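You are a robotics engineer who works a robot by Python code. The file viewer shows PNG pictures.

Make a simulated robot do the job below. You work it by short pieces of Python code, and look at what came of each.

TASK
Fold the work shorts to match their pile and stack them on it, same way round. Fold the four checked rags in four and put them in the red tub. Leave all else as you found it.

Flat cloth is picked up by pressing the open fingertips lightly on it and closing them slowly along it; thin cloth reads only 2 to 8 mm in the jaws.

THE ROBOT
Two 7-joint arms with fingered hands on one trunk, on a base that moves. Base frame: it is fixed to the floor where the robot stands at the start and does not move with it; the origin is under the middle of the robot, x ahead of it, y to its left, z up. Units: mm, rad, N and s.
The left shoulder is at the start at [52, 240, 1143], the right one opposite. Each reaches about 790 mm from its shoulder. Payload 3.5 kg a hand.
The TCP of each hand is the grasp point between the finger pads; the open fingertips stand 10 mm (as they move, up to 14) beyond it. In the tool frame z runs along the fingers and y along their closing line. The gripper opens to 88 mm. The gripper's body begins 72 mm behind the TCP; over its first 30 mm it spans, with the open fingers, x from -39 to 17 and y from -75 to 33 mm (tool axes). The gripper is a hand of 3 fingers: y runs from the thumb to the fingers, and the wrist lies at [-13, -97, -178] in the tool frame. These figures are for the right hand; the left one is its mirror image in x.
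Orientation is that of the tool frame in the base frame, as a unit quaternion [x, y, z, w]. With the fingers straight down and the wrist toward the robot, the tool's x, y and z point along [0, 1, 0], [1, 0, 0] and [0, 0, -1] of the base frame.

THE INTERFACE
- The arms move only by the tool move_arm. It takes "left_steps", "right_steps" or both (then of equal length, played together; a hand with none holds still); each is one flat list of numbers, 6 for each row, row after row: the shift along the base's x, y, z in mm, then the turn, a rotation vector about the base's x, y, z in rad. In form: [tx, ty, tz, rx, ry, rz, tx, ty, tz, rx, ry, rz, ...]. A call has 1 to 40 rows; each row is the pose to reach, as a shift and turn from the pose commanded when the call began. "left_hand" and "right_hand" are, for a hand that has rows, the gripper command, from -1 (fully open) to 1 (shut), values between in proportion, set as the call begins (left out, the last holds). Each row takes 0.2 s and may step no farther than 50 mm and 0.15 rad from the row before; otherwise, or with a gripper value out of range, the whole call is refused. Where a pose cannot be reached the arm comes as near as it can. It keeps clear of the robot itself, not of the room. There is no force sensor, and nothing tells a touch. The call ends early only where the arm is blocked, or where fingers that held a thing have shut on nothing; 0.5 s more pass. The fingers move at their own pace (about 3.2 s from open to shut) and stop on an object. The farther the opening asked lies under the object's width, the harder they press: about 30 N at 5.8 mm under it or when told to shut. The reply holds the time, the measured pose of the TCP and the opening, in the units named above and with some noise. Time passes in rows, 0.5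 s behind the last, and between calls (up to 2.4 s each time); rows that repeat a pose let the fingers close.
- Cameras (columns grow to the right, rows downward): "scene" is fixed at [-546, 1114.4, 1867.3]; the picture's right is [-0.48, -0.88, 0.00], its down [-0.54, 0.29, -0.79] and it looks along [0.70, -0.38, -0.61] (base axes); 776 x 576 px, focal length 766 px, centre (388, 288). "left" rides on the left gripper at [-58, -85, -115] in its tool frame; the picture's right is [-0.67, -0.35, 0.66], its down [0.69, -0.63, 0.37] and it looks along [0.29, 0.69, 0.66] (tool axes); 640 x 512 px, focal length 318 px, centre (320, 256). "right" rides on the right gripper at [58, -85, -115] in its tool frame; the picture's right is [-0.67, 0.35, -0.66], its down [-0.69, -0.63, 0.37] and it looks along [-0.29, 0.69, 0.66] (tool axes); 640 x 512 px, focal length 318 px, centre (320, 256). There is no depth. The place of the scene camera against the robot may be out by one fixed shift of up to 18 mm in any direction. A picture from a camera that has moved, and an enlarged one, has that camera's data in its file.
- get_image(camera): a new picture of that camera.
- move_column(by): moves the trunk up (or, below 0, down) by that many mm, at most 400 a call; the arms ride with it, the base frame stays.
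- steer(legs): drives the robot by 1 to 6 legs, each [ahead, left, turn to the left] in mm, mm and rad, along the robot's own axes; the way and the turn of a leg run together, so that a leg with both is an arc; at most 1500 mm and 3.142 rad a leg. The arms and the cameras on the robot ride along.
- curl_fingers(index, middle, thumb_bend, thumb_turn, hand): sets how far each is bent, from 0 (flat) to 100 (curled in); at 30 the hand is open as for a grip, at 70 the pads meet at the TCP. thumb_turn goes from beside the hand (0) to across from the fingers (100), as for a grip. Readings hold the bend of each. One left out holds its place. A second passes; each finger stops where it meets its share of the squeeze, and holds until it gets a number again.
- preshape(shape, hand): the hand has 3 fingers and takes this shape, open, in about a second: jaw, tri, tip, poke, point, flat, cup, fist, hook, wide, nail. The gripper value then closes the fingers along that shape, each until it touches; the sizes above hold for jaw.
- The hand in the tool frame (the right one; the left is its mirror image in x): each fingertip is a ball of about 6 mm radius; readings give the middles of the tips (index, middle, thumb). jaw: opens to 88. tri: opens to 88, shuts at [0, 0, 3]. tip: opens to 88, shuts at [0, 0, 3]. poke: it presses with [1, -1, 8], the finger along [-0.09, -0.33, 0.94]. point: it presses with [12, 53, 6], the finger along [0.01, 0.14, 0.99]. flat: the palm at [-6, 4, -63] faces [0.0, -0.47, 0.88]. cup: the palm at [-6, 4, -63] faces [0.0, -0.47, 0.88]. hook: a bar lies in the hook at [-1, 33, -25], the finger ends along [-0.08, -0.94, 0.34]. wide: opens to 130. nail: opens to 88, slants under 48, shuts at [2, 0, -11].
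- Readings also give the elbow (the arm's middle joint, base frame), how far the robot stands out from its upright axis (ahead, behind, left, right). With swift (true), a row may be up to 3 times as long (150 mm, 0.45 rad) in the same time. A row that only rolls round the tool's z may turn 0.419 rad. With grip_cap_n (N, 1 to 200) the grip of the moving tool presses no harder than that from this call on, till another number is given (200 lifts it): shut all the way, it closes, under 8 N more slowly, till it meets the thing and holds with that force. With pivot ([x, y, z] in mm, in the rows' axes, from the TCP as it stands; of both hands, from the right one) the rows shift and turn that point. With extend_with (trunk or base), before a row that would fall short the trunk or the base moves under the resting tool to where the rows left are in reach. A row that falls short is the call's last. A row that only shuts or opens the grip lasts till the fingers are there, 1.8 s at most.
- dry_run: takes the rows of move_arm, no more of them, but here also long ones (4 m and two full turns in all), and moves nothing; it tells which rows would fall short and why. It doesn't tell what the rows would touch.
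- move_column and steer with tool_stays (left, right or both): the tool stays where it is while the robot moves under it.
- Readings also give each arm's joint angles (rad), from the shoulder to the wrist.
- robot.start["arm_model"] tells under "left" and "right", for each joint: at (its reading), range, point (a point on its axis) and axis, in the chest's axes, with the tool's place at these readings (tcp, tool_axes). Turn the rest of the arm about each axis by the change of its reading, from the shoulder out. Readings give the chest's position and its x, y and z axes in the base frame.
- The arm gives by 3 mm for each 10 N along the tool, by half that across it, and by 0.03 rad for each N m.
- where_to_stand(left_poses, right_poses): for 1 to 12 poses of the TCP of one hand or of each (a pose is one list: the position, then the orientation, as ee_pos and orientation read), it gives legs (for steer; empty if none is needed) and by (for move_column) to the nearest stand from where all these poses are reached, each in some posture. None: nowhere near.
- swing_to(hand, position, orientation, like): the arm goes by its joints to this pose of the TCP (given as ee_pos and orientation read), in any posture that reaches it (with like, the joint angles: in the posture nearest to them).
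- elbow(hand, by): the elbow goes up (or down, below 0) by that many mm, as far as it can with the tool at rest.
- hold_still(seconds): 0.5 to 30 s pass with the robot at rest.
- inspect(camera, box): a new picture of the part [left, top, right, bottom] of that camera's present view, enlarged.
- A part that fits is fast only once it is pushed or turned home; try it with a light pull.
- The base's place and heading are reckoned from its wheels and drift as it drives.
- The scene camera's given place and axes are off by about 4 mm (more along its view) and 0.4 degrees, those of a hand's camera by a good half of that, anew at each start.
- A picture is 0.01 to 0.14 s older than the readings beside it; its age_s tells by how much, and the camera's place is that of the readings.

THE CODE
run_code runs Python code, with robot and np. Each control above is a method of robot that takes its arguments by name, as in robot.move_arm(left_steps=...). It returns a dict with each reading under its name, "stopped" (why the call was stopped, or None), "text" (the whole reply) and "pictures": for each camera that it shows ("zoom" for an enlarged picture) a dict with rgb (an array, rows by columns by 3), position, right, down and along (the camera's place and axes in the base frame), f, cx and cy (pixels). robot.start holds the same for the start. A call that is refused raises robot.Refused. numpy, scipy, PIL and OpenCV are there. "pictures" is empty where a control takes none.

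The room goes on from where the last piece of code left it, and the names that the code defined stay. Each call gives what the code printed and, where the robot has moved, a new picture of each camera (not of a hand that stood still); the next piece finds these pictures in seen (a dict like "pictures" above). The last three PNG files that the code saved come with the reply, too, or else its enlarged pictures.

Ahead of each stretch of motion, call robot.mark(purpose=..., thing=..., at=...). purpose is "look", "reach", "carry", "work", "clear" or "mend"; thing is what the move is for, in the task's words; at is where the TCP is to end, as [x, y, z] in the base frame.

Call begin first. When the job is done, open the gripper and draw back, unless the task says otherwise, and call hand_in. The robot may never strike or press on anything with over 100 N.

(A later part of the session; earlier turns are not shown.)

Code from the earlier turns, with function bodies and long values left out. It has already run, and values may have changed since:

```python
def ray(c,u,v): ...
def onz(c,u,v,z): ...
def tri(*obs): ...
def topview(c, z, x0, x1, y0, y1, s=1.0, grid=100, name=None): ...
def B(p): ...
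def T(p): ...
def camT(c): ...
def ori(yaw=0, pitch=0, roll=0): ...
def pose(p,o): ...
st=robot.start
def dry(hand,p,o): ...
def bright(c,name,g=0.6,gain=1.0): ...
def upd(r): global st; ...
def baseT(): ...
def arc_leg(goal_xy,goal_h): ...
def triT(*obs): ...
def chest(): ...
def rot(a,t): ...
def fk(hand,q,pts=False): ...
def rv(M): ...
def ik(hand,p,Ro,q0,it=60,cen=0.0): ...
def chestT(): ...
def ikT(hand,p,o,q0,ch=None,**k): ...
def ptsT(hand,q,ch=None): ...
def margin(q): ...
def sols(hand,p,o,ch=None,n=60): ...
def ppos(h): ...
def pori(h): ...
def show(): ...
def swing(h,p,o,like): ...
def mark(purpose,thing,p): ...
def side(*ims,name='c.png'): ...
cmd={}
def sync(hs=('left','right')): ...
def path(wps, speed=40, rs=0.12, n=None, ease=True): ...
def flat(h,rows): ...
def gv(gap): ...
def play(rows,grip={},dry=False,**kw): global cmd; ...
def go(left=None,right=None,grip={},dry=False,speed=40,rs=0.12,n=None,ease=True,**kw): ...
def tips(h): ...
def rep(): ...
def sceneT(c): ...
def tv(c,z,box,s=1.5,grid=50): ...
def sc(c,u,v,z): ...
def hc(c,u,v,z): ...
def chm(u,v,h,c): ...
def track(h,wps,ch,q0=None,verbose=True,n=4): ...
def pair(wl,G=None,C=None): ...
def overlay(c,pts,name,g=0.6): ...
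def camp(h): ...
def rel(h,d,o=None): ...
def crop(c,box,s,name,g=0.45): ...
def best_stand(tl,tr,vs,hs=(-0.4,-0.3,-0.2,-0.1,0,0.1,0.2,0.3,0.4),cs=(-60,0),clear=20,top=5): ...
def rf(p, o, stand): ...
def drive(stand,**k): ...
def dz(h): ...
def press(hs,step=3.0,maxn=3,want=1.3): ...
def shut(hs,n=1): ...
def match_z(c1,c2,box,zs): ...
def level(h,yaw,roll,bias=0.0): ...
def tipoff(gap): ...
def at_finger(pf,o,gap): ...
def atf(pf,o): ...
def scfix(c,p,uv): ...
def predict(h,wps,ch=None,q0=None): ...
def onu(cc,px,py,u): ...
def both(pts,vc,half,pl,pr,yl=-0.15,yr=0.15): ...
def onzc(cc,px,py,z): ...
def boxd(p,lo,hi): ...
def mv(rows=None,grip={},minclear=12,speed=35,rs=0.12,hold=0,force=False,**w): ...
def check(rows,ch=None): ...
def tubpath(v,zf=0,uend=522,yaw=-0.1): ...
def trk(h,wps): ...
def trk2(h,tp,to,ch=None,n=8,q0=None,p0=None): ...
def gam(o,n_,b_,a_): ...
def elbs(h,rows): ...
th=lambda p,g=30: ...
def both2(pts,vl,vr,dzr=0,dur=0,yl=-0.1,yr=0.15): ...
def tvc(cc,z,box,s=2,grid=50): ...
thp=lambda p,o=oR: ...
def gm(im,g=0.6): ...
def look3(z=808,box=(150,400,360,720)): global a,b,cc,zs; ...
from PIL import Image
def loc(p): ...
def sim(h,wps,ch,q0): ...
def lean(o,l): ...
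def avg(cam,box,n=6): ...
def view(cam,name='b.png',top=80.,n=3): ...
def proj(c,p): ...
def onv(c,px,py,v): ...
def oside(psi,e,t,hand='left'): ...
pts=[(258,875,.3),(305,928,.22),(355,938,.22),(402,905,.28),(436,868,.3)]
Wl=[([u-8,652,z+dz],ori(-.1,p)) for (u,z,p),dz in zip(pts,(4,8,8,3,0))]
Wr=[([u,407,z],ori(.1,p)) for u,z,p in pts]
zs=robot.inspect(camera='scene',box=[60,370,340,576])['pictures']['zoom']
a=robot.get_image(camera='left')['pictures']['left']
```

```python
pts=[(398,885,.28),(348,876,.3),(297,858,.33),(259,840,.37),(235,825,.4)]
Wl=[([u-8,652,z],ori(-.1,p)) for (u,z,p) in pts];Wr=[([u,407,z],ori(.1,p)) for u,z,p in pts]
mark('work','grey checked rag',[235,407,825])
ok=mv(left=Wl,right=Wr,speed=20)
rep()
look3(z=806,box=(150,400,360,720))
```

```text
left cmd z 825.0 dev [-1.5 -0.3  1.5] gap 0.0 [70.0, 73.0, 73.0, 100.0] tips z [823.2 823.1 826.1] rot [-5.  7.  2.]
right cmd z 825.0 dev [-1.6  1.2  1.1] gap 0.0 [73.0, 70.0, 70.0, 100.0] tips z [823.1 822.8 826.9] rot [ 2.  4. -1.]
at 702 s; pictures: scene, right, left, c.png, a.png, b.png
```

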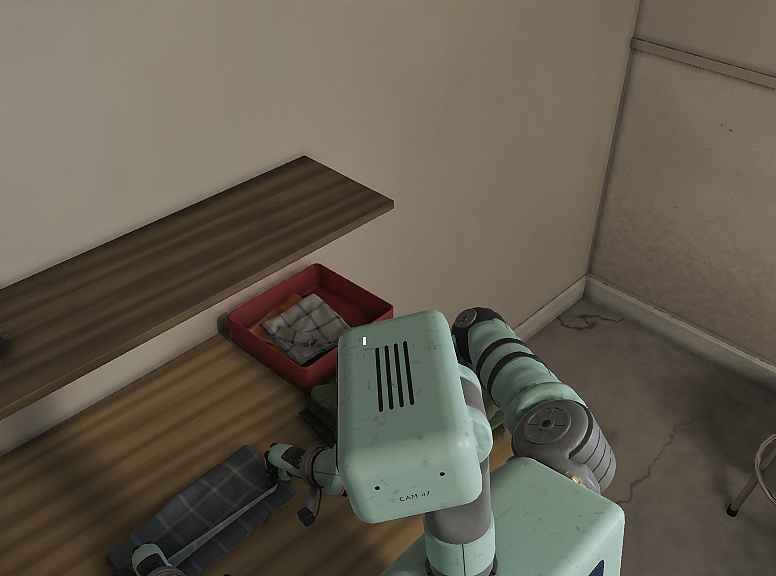

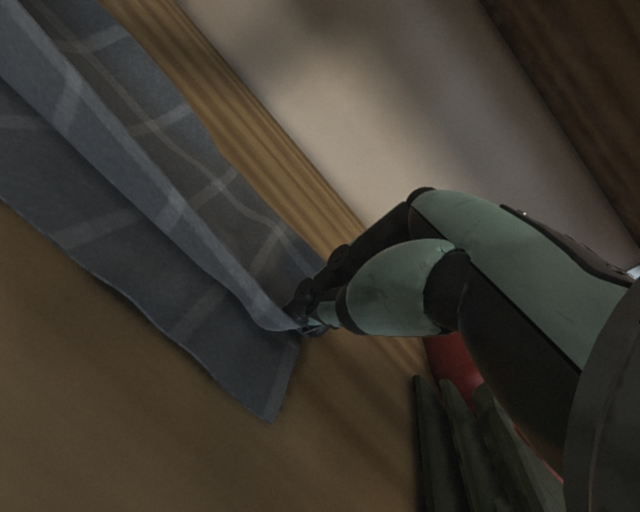

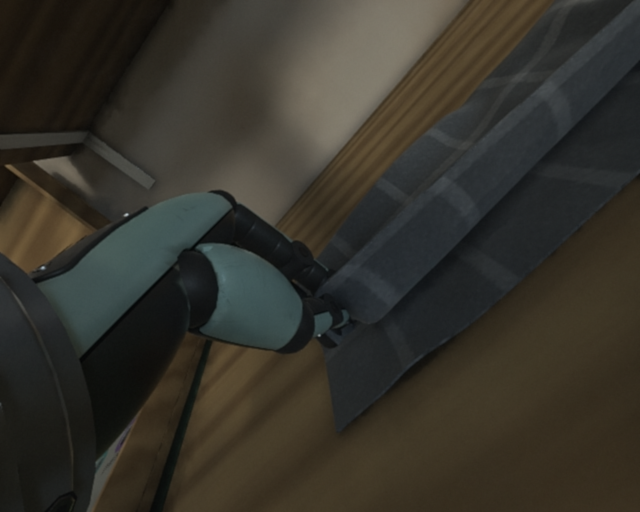

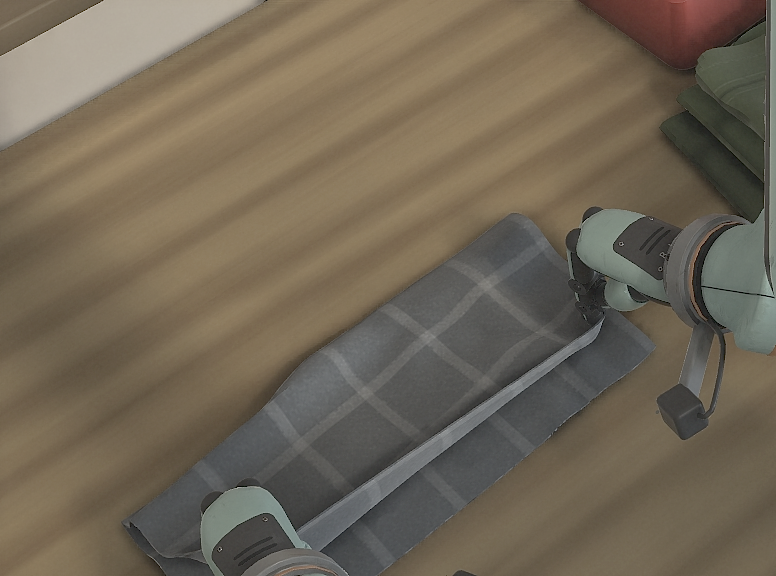

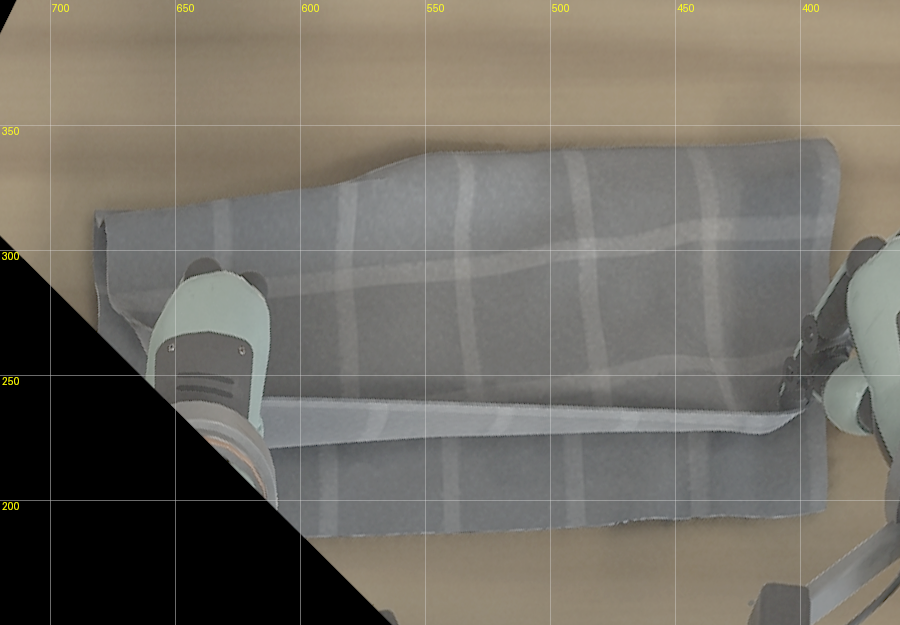

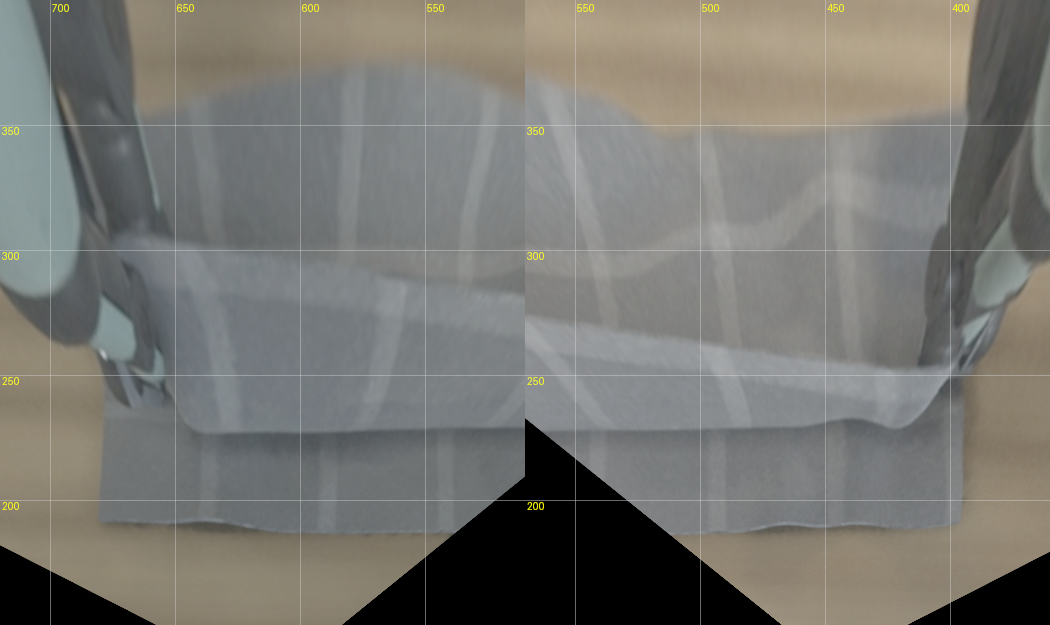

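```python
ok=mv(left=[([226,652,824],ori(-.1,.4))],right=[([229,406,823],ori(.1,.4))],speed=10)
mark('clear','grey checked rag',[225,390,900])
ok=mv(left=[([224,655,850],ori(-.1,.35)),([215,672,915],ori(-.2,.2))],right=[([227,403,850],ori(.1,.35)),([225,385,915],ori(.1,.2))],grip={'left':gv(40),'right':gv(36)},hold=6,speed=22)
rep()
look3(z=806,box=(150,400,360,720))
```

```text
left cmd z 915.0 dev [-1.  -0.3  2.2] gap 40.5 [52.0, 52.0, 52.0, 100.0] tips z [919.  919.4 910.2] rot [-8. -1.  1.]
right cmd z 915.0 dev [-1.7  0.4  0.9] gap 36.6 [54.0, 54.0, 53.0, 100.0] tips z [917.6 917.1 909. ] rot [ 1. -2.  3.]
at 707 s; pictures: scene, right, left, c.png, a.png, b.png
```

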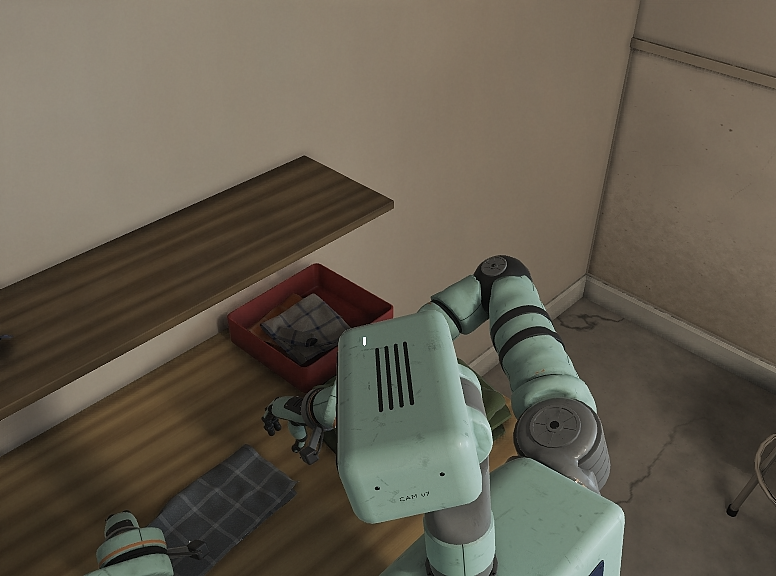

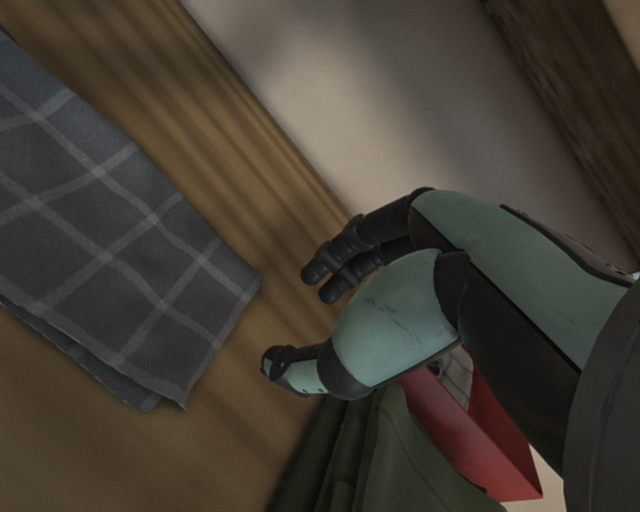

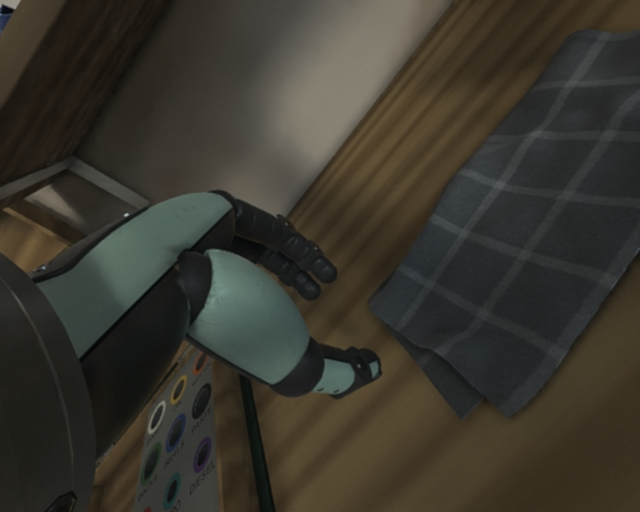

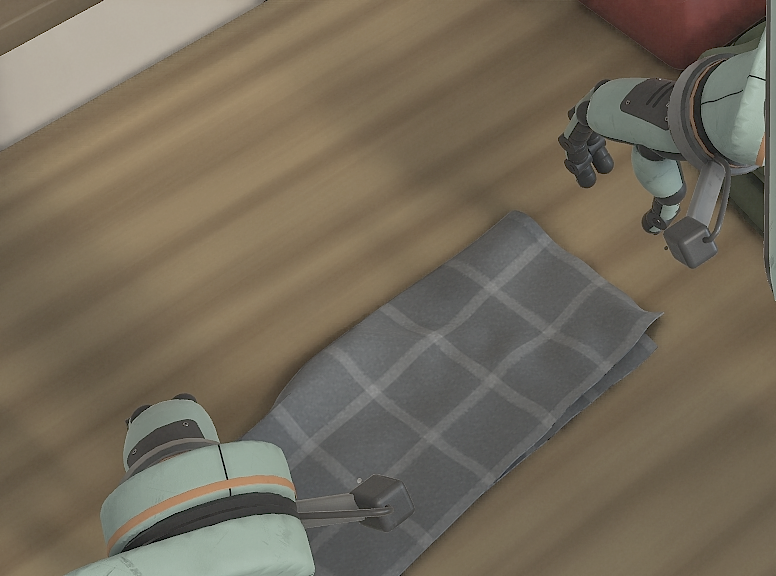

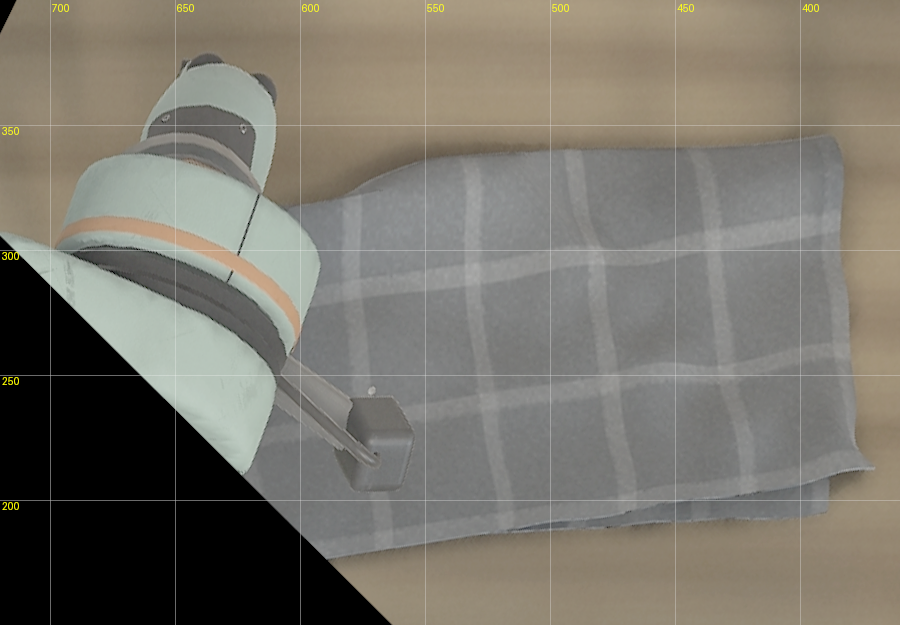

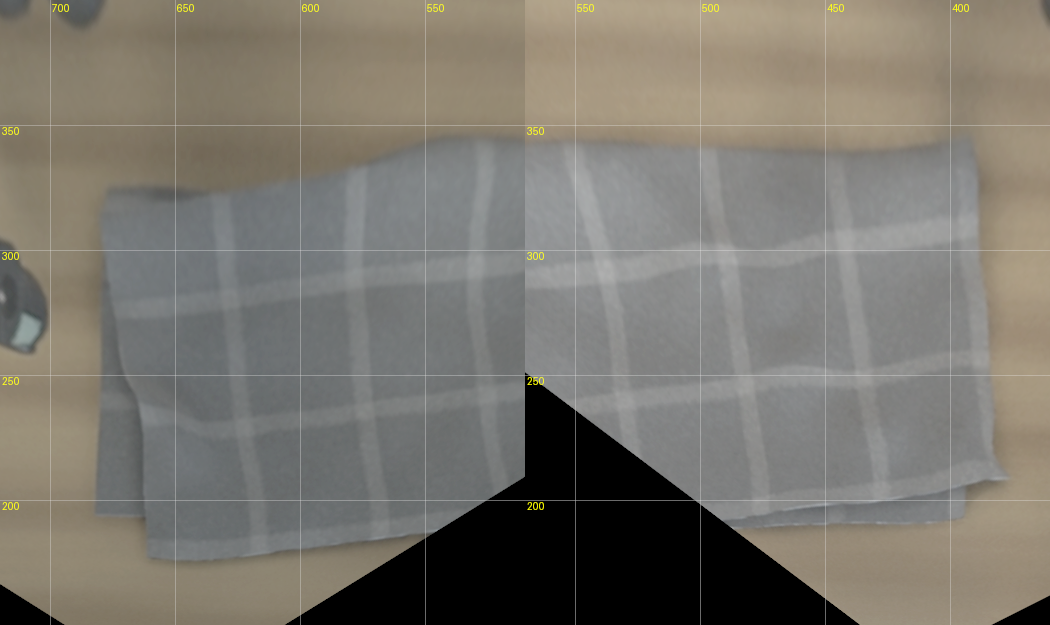

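```python
zw0=robot.inspect(camera='scene',box=[262,300,352,368])['pictures']['zoom'];bright(zw0,'c.png',0.55)
rows=path(dict(right=[([290,290,945],ori(-0.25,.3)),([395,175,915],ori(-0.6,.32))]),32);print(elbs('right',rows['right'])[::2],check(rows))
mark('mend','white checked rag',[430,150,840])
ok=mv(rows)
rep()
b=view('right',top=120)
```

```text
[[  23.   97. 1180.]
 [  11.   85. 1190.]
 [   9.   83. 1189.]
 [  15.   88. 1182.]
 [  30.  106. 1166.]] ([(58, 'right', 'back', 'shelf', 7)], {'right': (array([ 1.5 ,  1.03, -1.62,  1.38,  0.98, -1.28,  2.09]), array([  36.,  113., 1159.]))})
left cmd z 915.0 dev [-1.  -0.5  2. ] gap 40.5 [52.0, 52.0, 52.0, 100.0] tips z [918.8 919.2 910. ] rot [-8. -1.  1.]
right cmd z 915.0 dev [-1.6  0.2  0.9] gap 36.6 [54.0, 54.0, 53.0, 100.0] tips z [920.5 919.8 906.2] rot [ 4. -1.  7.]
at 709 s; pictures: scene, right, c.png, b.png
```

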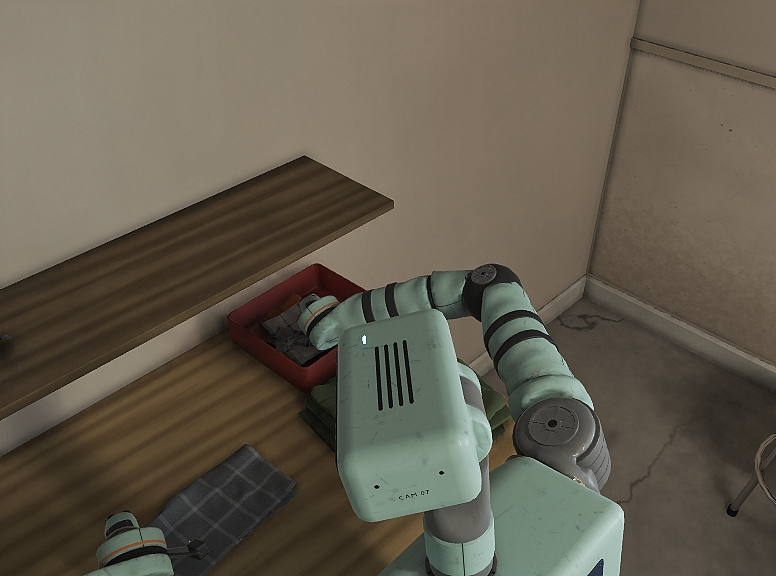

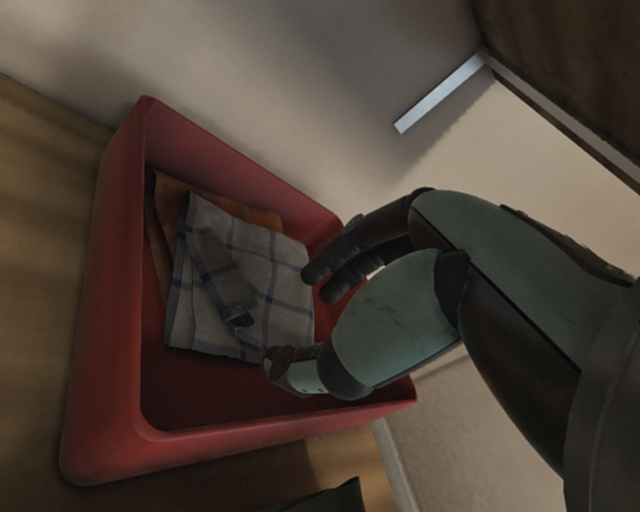

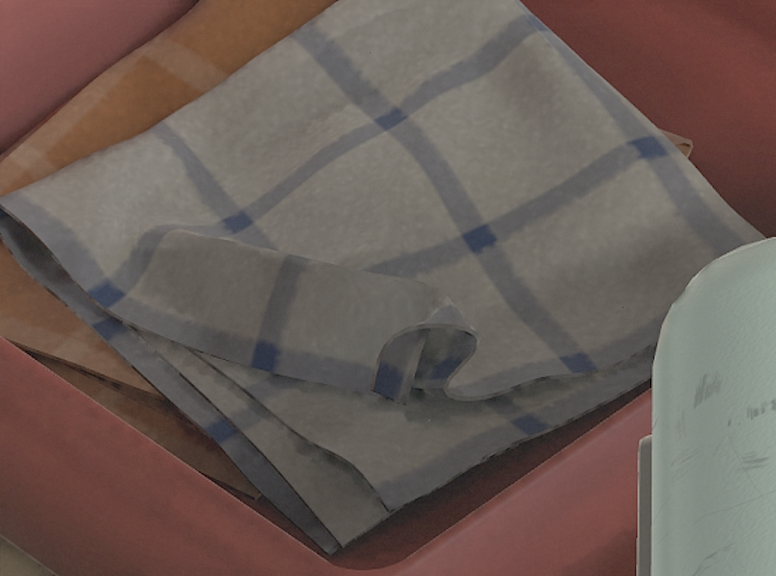

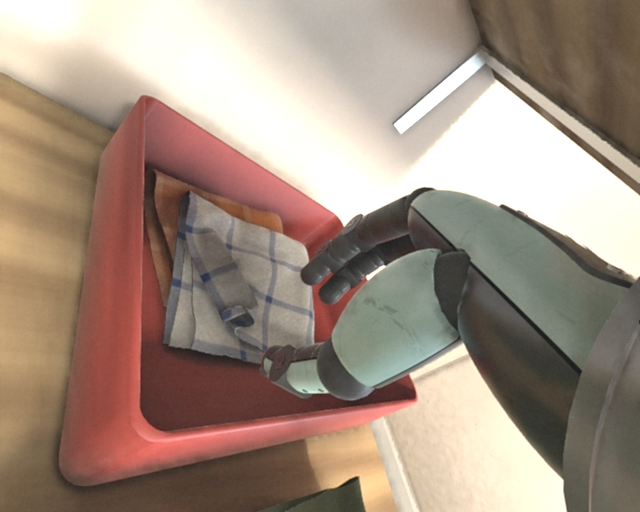

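```python
zr=avg('right',[155,215,315,375],4);im=zr['rgb'];zr['rgb']=(255*np.clip(im/90.,0,1)**0.8).astype('u1');Image.fromarray(zr['rgb']).save('b.png')
tv(b,818,(380,600,10,230),3.5).save('a.png')
```

```text
at 709 s; pictures: b.png, a.png
```

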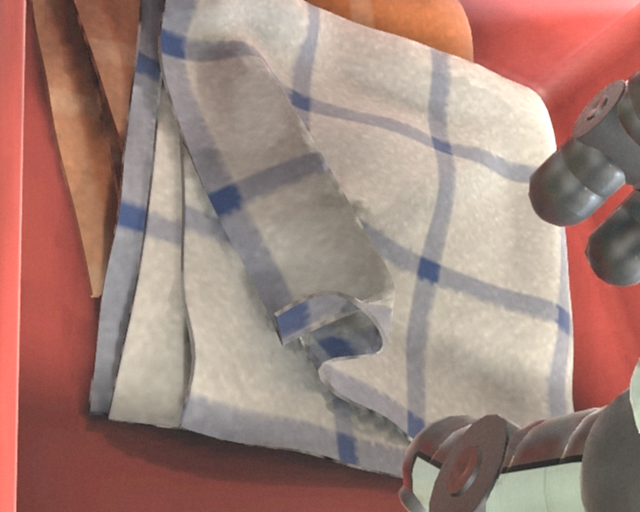

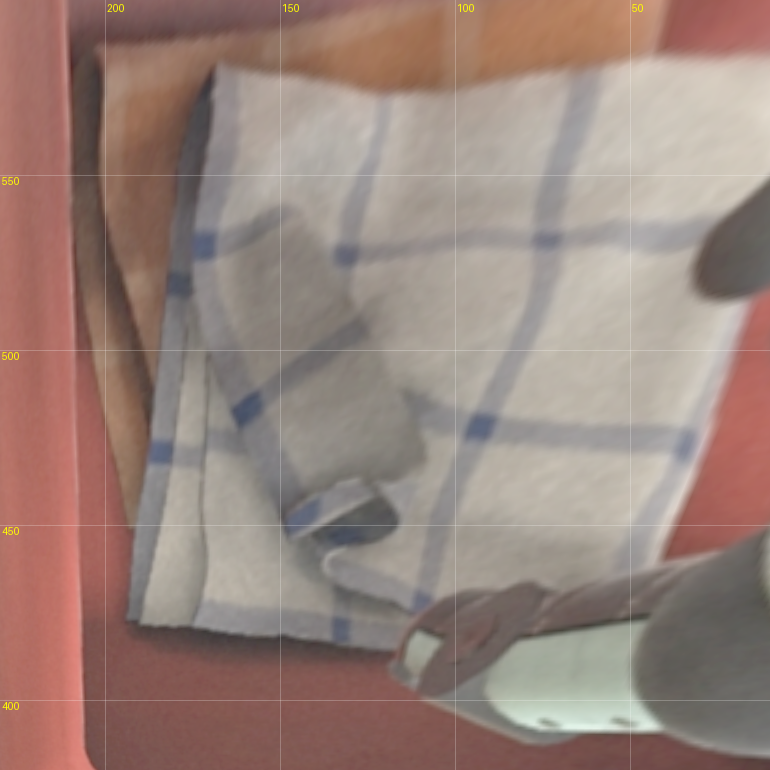

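```python
cs=sceneT(zw0);cs['position']=cs['position']+[2,-9,6];cr=camT(zr)
for n,a_,b_ in [('apex',(430,324),(325,293)),('corner',(405,403),(283,344)),('corner2',(374,392),(275,315)),('loop',(447,385),(321,370)),('right end',(476,340),(381,335)),('peak',(445,297),(392,302)),('x',(481,239),(428,270)),('edge stripe',(265,357),(226,200)),('c2nd',(390,512),(182,428)),('c4',(333,555),(91,414)),('end x',(577,363),(415,425))]:
    print(n,*tri((cs,*a_),(cr,*b_)))
print(cr['position'])
```

```text
apex [460.1 134.4 826.1] [4.3, 4.3]
corner [425.9 169.7 848.7] [1.3, 1.3]
corner2 [425.6 178.5 858.2] [1.1, 1.1]
loop [422.4 159.9 848.8] [2.5, 2.5]
right end [435.8 139.2 843.6] [0.9, 0.9]
peak [437.1 146.  857.9] [3.0, 3.0]
x [464.9 111.7 838.3] [3.2, 3.2]
edge stripe [419.9 212.2 893.3] [1.4, 1.4]
c2nd [411.4 186.7 836.7] [0.4, 0.4]
c4 [417.2 199.4 827.7] [0.8, 0.8]
end x [422.3 119.9 831.2] [2.1, 2.1]
[328.86 289.59 997.9 ]
at 709 s; pictures: none, as the robot has not moved
```

```python
r=upd(robot.move_column(by=-70,tool_stays='both'));print(r['stopped'])
oP=lean(ori(-1.15,.08),.2)
ok=mv(right=[([425,155,885],lean(ori(-0.9,.15),.15)),([450,140,868],oP)],grip={'right':gv(38)},speed=20,minclear=10)
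rep();print(tips('right').round(1))
zr2=avg('right',[130,200,350,400],4);im=zr2['rgb'];zr2['rgb']=(255*np.clip(im/70.,0,1)**0.8).astype('u1');Image.fromarray(zr2['rgb']).save('b.png')
```

```text
None
[(23, 'right', 'wrist', 'shelf', 5)] every row is in reach
right  {'right': (array([ 1.65,  0.9 , -1.53,  0.97,  1.35, -1.51,  2.29]), array([  91.,  155., 1080.]))}
left cmd z 915.0 dev [-1.3  0.2  2.3] gap 40.5 [52.0, 52.0, 52.0, 100.0] tips z [919.1 919.5 910.3] rot [-8. -1.  1.]
right cmd z 868.0 dev [-1.2  0.4  1.6] gap 37.5 [53.0, 53.0, 53.0, 100.0] tips z [871.6 867.6 863.8] rot [2. 1. 2.]
[[464.4 119.8 871.6]
 [450.3 113.6 867.6]
 [439.5 163.  863.8]]
at 713 s; pictures: scene, right, b.png
```

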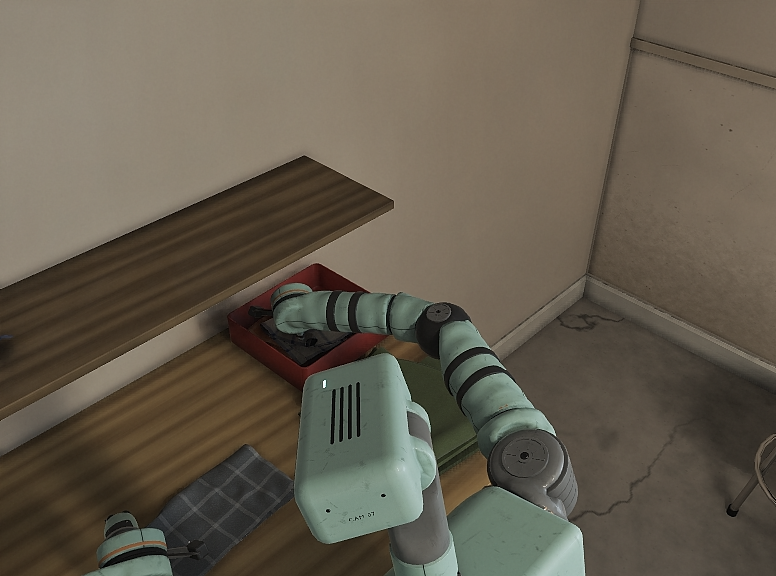

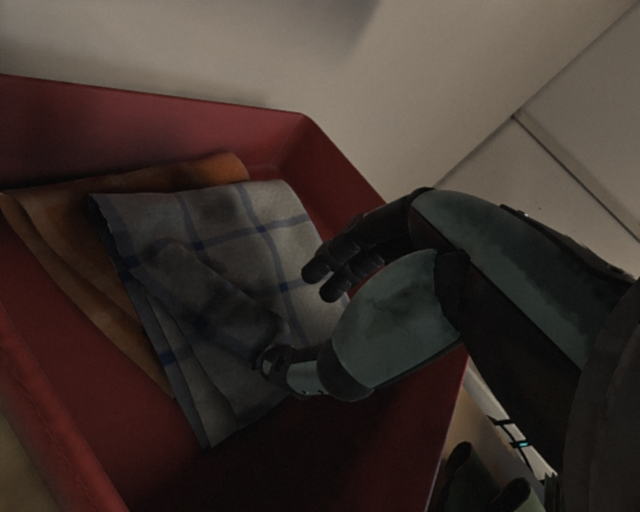

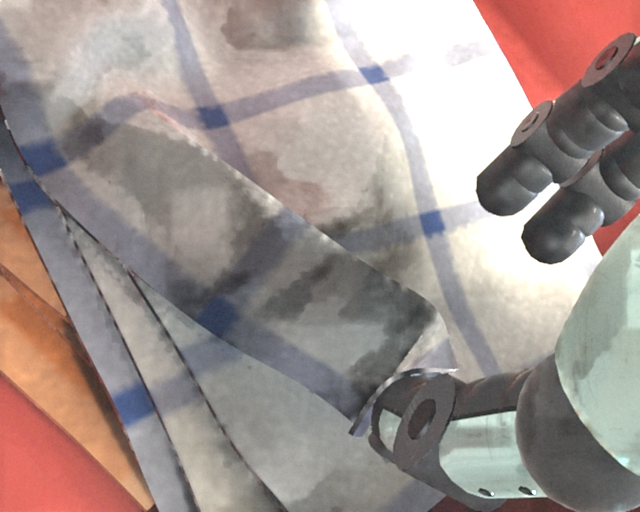

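```python
c2=camT(zr2);print(c2['position'])
for n,a_,b_ in [('corner',(275,315),(350,432)),('corner b',(283,344),(362,437)),('apex',(325,293),(405,370)),('right end',(381,335),(458,369)),('peak',(392,302),(440,312)),('x',(428,270),(432,222)),('edge stripe',(226,200),(218,316)),('x2',(300,100),(212,117)),('x3',(441,146),(372,74)),('low stripe',(132,216),(133,405))]:
    print(n,*tri((cr,*a_),(c2,*b_)))
```

```text
[441.85 250.63 978.  ]
corner [445.8 155.1 827.5] [0.5, 0.5]
corner b [443.5 148.1 819.8] [0.2, 0.2]
apex [449.  144.7 836.3] [2.7, 2.7]
right end [442.2 128.7 833.4] [1.2, 1.2]
peak [455.3 119.4 829.6] [1.1, 1.1]
x [478.2  91.2 817.8] [0.7, 0.7]
edge stripe [482.1 159.1 818.7] [0.4, 0.4]
x2 [530.1 128.1 815.3] [0.4, 0.4]
x3 [525.   79.2 823.4] [0.5, 0.5]
low stripe [475.8 179.9 811.7] [0.3, 0.3]
at 713 s; pictures: none, as the robot has not moved
```

```python
oP=lean(ori(-1.05,.15),.1)
G=np.array([461,149.5,827.5])
ok=mv(right=[([459,149.5,846],oP),(G,oP)],grip={'right':gv(29)},speed=9,minclear=10)
rep();print(tips('right').round(1))
zr2=avg('right',[170,230,370,400],4);im=zr2['rgb'];zr2['rgb']=(255*np.clip(im/50.,0,1)**0.8).astype('u1');Image.fromarray(zr2['rgb']).save('b.png')
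```

```text
[(27, 'right', 'wrist', 'shelf', 0)] every row is in reach
right  {'right': (array([ 1.6 ,  0.77, -1.54,  0.8 ,  1.27, -1.42,  2.13]), array([ 103.,  185., 1052.]))}
left cmd z 915.0 dev [-1.2  0.3  2. ] gap 40.5 [52.0, 52.0, 52.0, 100.0] tips z [918.8 919.2 910. ] rot [-8. -1.  1.]
right cmd z 827.5 dev [-1.4 -0.3  1.3] gap 27.9 [57.0, 57.0, 57.0, 100.0] tips z [829.3 828.4 822.2] rot [-1.  0.  6.]
[[474.4 134.1 829.3]
 [461.9 126.3 828.4]
 [449.2 166.7 822.2]]
at 715 s; pictures: scene, right, b.png
```

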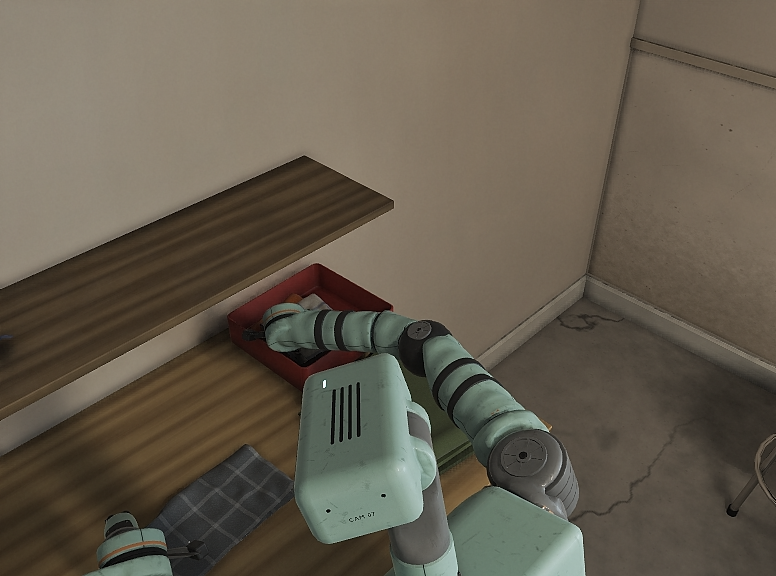

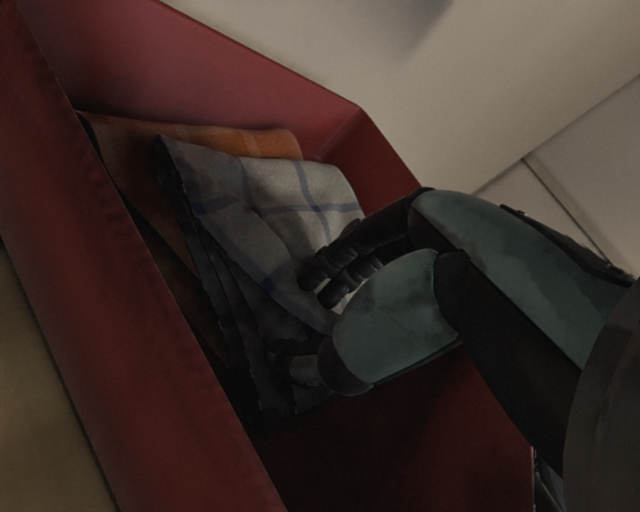

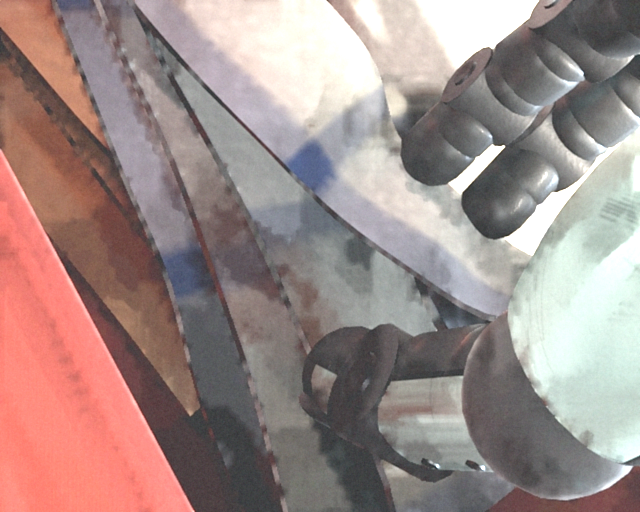

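```python
p0=cmd['right'][0]
rows={'right':[(p0+np.array(d),oP) for d in [(1,-2,0),(2,-4,0.5),(2,-4,2),(2,-4,4),(2,-4,5),(2,-4,5),(2,-4,5),(2,-4,5)]]}
play(rows,{'right':1})
print(np.array(st['right_fingertips']))
ok=mv(right=[([458,150,852],oP)],speed=10,minclear=10)
print(np.array(st['right_fingertips']))
zr2=avg('right',[110,150,390,420],4);im=zr2['rgb'];zr2['rgb']=(255*np.clip(im/60.,0,1)**0.8).astype('u1');Image.fromarray(zr2['rgb']).save('b.png')
```

```text
[[ 5.2  3.5  3.7]
 [-9.5 -2.   3.2]
 [-0.4 -2.5  3.3]]
[[ 5.2  3.5  3.7]
 [-9.5 -2.   3.2]
 [-0.4 -2.5  3.3]]
at 718 s; pictures: scene, right, b.png
```

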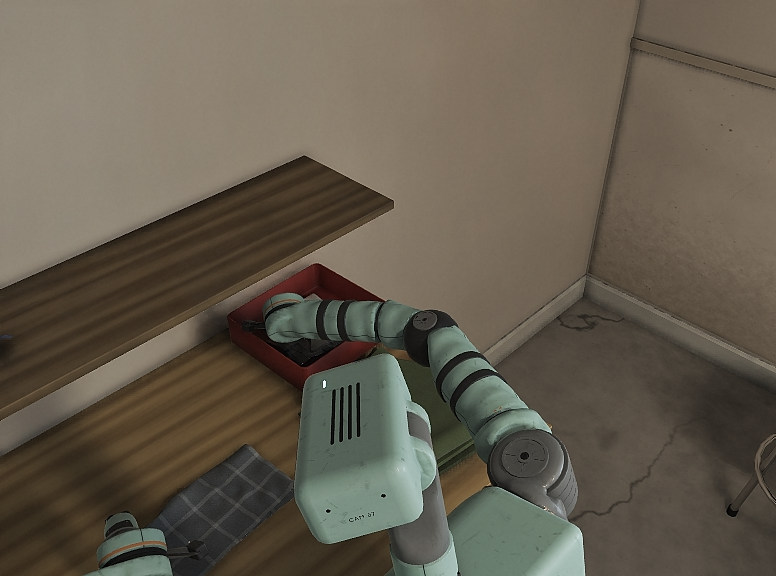

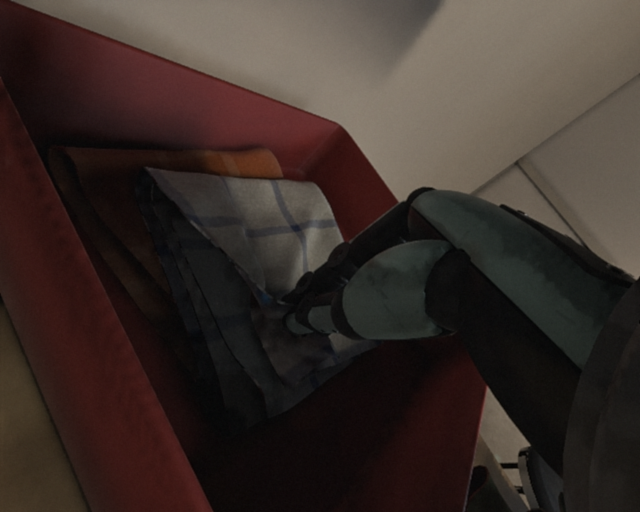

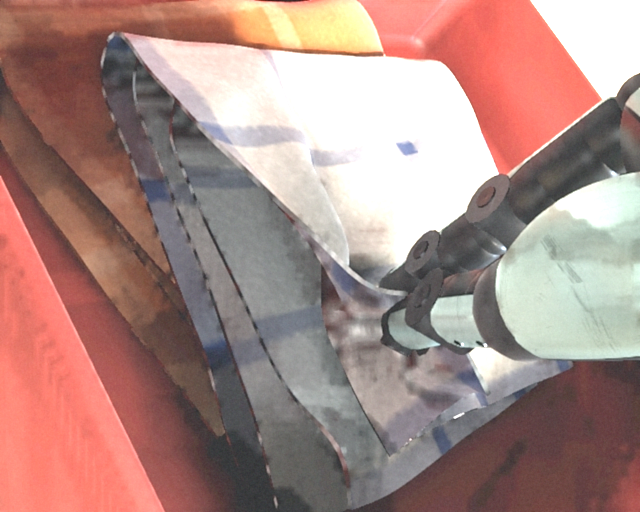

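```python
mark('mend','white checked rag',[451,171,834])
ok=mv(right=[([452,166,846],lean(ori(-1.2,.1),.1)),([450,171,834],lean(ori(-1.3,.0),.1))],speed=9,minclear=10)
print(np.array(st['right_fingertips']))
zr2=avg('right',[110,150,440,440],4);im=zr2['rgb'];zr2['rgb']=(255*np.clip(im/60.,0,1)**0.8).astype('u1');Image.fromarray(zr2['rgb']).save('b.png')
```

```text
[[ 5.2  3.5  3.7]
 [-9.5 -2.   3.2]
 [-0.3 -2.5  2.5]]
at 720 s; pictures: scene, right, b.png
```

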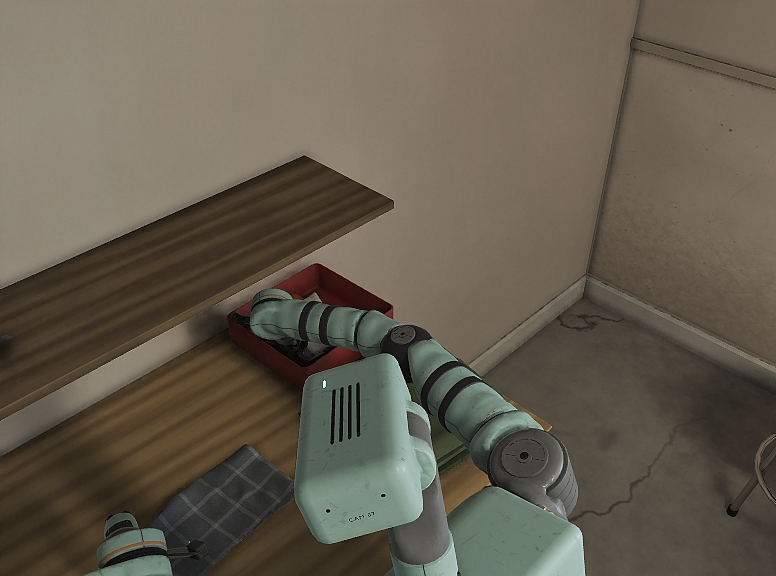

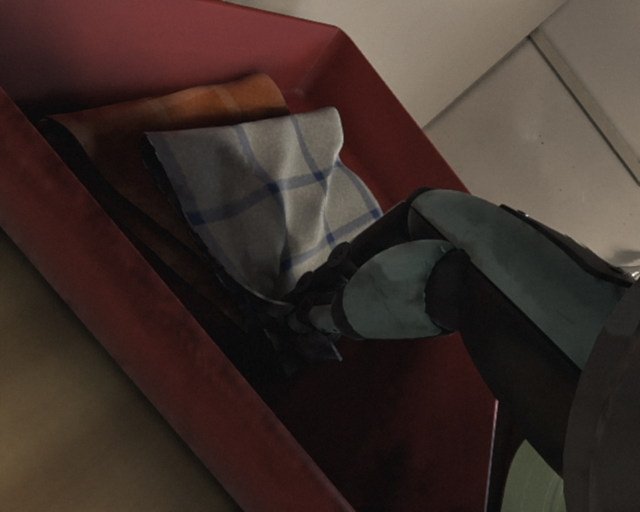

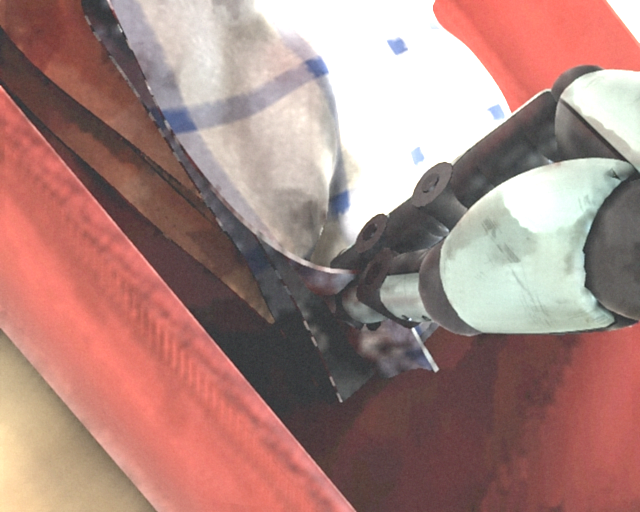

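```python
mark('clear','white checked rag',[385,185,925])
ok=mv(right=[([449,171,866],lean(ori(-1.2,.05),.2)),([420,178,895],lean(ori(-.9,.15),.2)),([385,188,925],ori(-.55,.32))],grip={'right':gv(32)},hold=5,speed=22,minclear=10)
b=view('right',top=120)
tv(b,818,(380,600,10,230),3.5).save('a.png')
```

```text
[(19, 'right', 'wrist', 'shelf', 7)] every row is in reach
right  {'right': (array([ 1.72,  1.25, -1.56,  1.69,  1.14, -1.46,  2.06]), array([  34.,   80., 1129.]))}
dev right [-2.9  0.1  1.2]
at 724 s; pictures: scene, right, b.png, a.png
```

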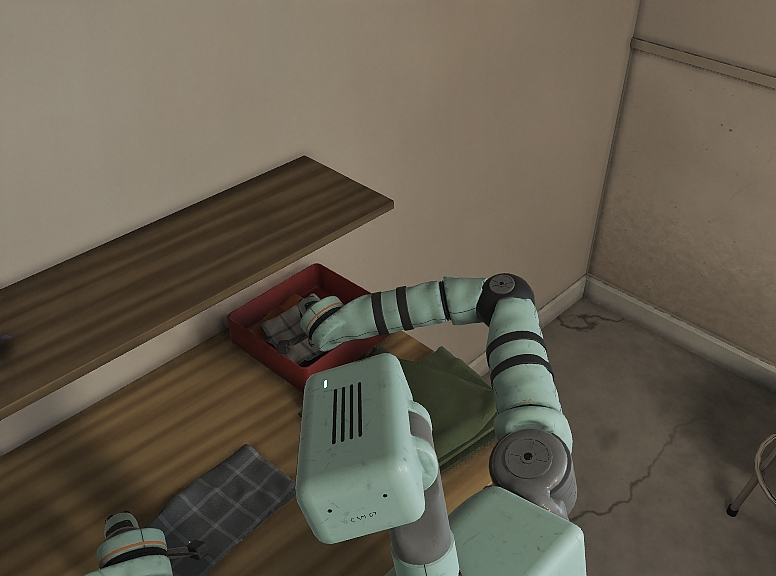

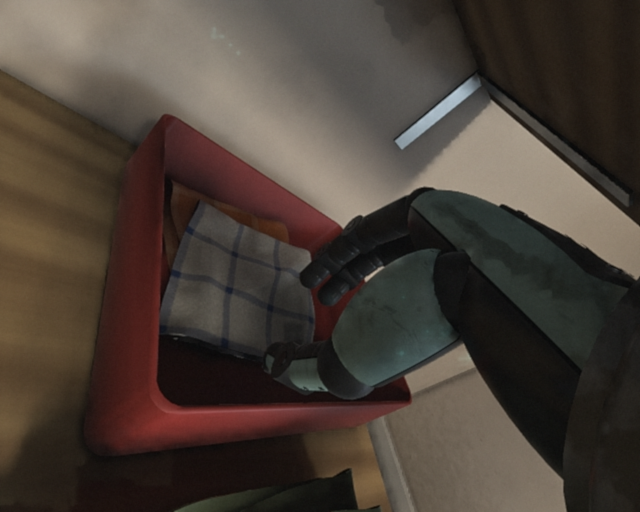

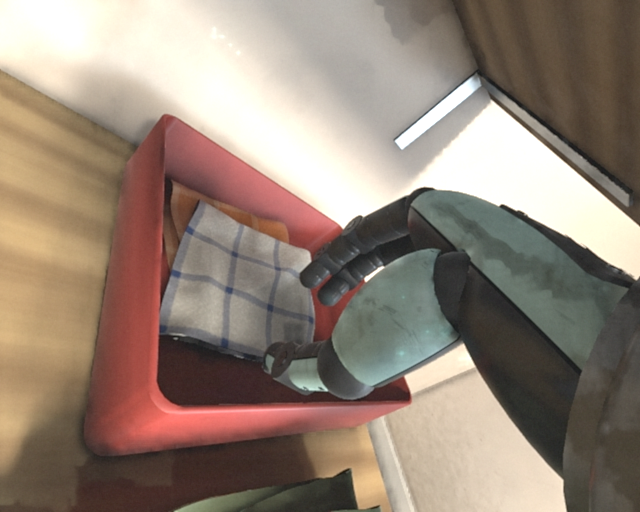

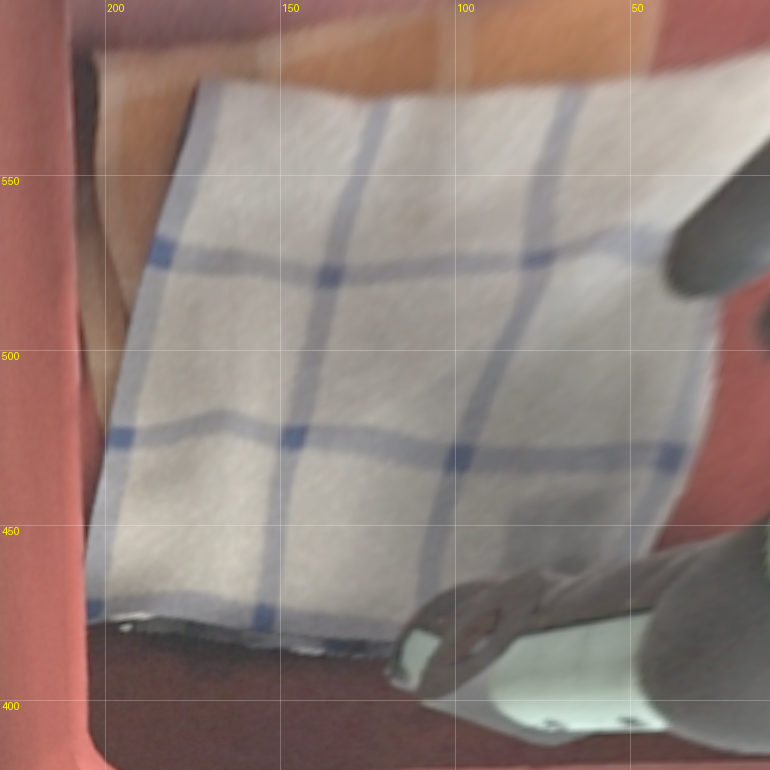

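```python
dy=0.055
N=np.array([218,530.5]);F=np.array([306,534.8])
for nm,(pr,pl) in {'right far':(F,N),'right near':(N,F)}.items():
    oR=ori(1.571+dy,.03);oL=ori(-1.571+dy,.03)
    Wr=[([330,300,945],ori(0.3,.25)),([pr[0]+5,440,900],ori(1.2,.1)),([*pr,850],oR),([*pr,808],oR),([*pr,960],oR),([pr[0],pr[1]-130,830],oR)]
    Wl=[([215,665,915],ori(-.5,.2)),([pl[0],620,895],ori(-1.15,.1)),([*pl,850],oL),([*pl,808],oL),([*pl,960],oL),([pl[0],pl[1]-130,830],oL)]
    rows=path(dict(left=Wl,right=Wr),45,0.14,ease=False);w,qe=check(rows)
    r=robot.dry_run(**{h+'_steps':flat(h,rows[h][:40]) for h in rows})
    print(nm,len(rows['left']),w,qe,r['text'].split('fingertips')[0][:400])
    print(elbs('left',rows['left'])[::4].tolist());print(elbs('right',rows['right'])[::4].tolist())
```

```text
right far 41 [(40, 'left', 'knuckle', 'pile', 40), (-4, 'right', 'wrist', 'shelf', 37)] {'left': (array([ 1.59,  0.45, -1.28,  1.41,  1.86, -0.99, -0.04]), array([ 118.,  769., 1028.])), 'right': (array([ 1.49,  0.88, -1.26,  1.24,  2.48, -1.28, -0.79]), array([  85.,  149., 1045.]))} every row is in reach
left 
[[14.0, 990.0, 1085.0], [4.0, 998.0, 1086.0], [-2.0, 1002.0, 1088.0], [-4.0, 1004.0, 1091.0], [7.0, 995.0, 1090.0], [29.0, 976.0, 1079.0], [79.0, 911.0, 1054.0], [88.0, 884.0, 1017.0], [93.0, 887.0, 1095.0], [104.0, 863.0, 1093.0], [118.0, 769.0, 1028.0]]
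[[26.0, 74.0, 1131.0], [3.0, 56.0, 1140.0], [-5.0, 51.0, 1145.0], [8.0, 62.0, 1147.0], [36.0, 85.0, 1135.0], [72.0, 124.0, 1105.0], [110.0, 206.0, 1073.0], [115.0, 242.0, 1035.0], [116.0, 236.0, 1110.0], [111.0, 211.0, 1106.0], [85.0, 149.0, 1045.0]]
right near 41 [(7, 'left', 'wrist', 'shelf', 37), (47, 'right', 'palm', 'pile', 40)] {'left': (array([ 1.62,  0.27, -1.17,  0.86,  2.11, -1.16, -0.44]), array([ 114.,  714., 1025.])), 'right': (array([ 1.48,  1.12, -1.35,  1.74,  2.34, -1.02, -0.67]), array([  48.,   91., 1068.]))} every row is in reach
left 
[[14.0, 990.0, 1085.0], [4.0, 998.0, 1086.0], [-2.0, 1002.0, 1088.0], [1.0, 1000.0, 1090.0], [31.0, 974.0, 1082.0], [64.0, 935.0, 1063.0], [100.0, 866.0, 1043.0], [104.0, 834.0, 1010.0], [112.0, 839.0, 1084.0], [117.0, 816.0, 1082.0], [114.0, 714.0, 1025.0]]
[[28.0, 75.0, 1131.0], [9.0, 61.0, 1139.0], [-2.0, 53.0, 1144.0], [-2.0, 54.0, 1149.0], [6.0, 60.0, 1147.0], [39.0, 87.0, 1132.0], [91.0, 157.0, 1099.0], [102.0, 184.0, 1057.0], [97.0, 178.0, 1132.0], [87.0, 155.0, 1128.0], [48.0, 91.0, 1068.0]]
at 724 s; pictures: scene
```

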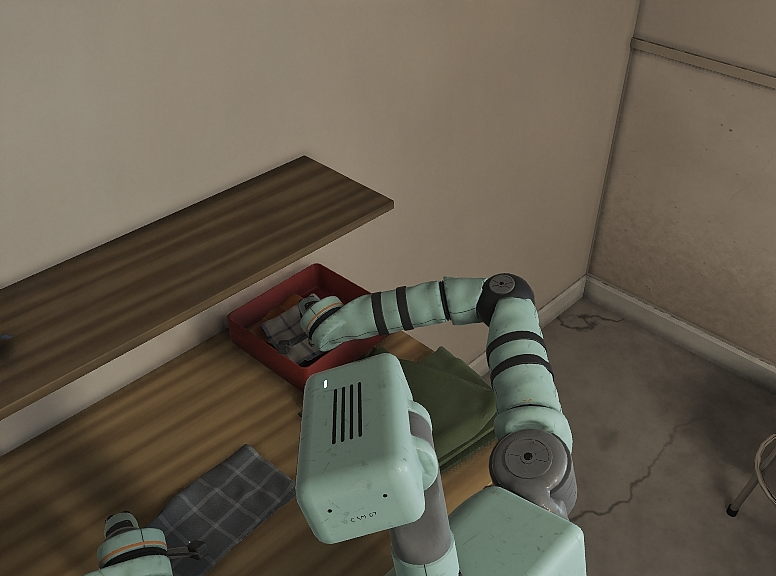

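```python
oR=ori(1.571+dy,.03);oL=ori(-1.571+dy,.03)
pr=F+[1.5,-0.5];pl=N+[1,0]
Wr=[([325,300,935],ori(0.3,.25)),([305,440,890],ori(1.2,.1)),([*pr,850],oR)]
Wl=[([215,665,915],ori(-.5,.2)),([pl[0],615,895],ori(-1.15,.1)),([*pl,850],oL)]
mark('reach','grey checked rag, middle line',[*pr,808])
ok=mv(left=Wl,right=Wr,grip={'left':gv(40),'right':gv(40)},speed=38,rs=0.135)
rep();print(tips('left').round(1),tips('right').round(1))
a=robot.get_image(camera='left')['pictures']['left'];b=robot.get_image(camera='right')['pictures']['right']
side(gm(tv(a,806,(160,370,450,700),2.2)),gm(tv(b,806,(160,370,370,620),2.2)),name='b.png')
```

```text
left cmd z 850.0 dev [-0.6 -0.2  1.9] gap 40.5 [52.0, 52.0, 52.0, 100.0] tips z [849.2 849.6 849.5] rot [0. 7. 7.]
right cmd z 850.0 dev [-0.9 -0.3  0.8] gap 39.9 [52.0, 52.0, 51.0, 100.0] tips z [848.3 848.3 847.9] rot [1. 1. 7.]
[[215.4 504.1 849.2]
 [227.8 505.  849.6]
 [216.9 557.2 849.5]] [[300.3 559.3 848.3]
 [315.2 560.9 848.3]
 [307.8 506.4 847.9]]
at 728 s; pictures: scene, right, left, b.png
```

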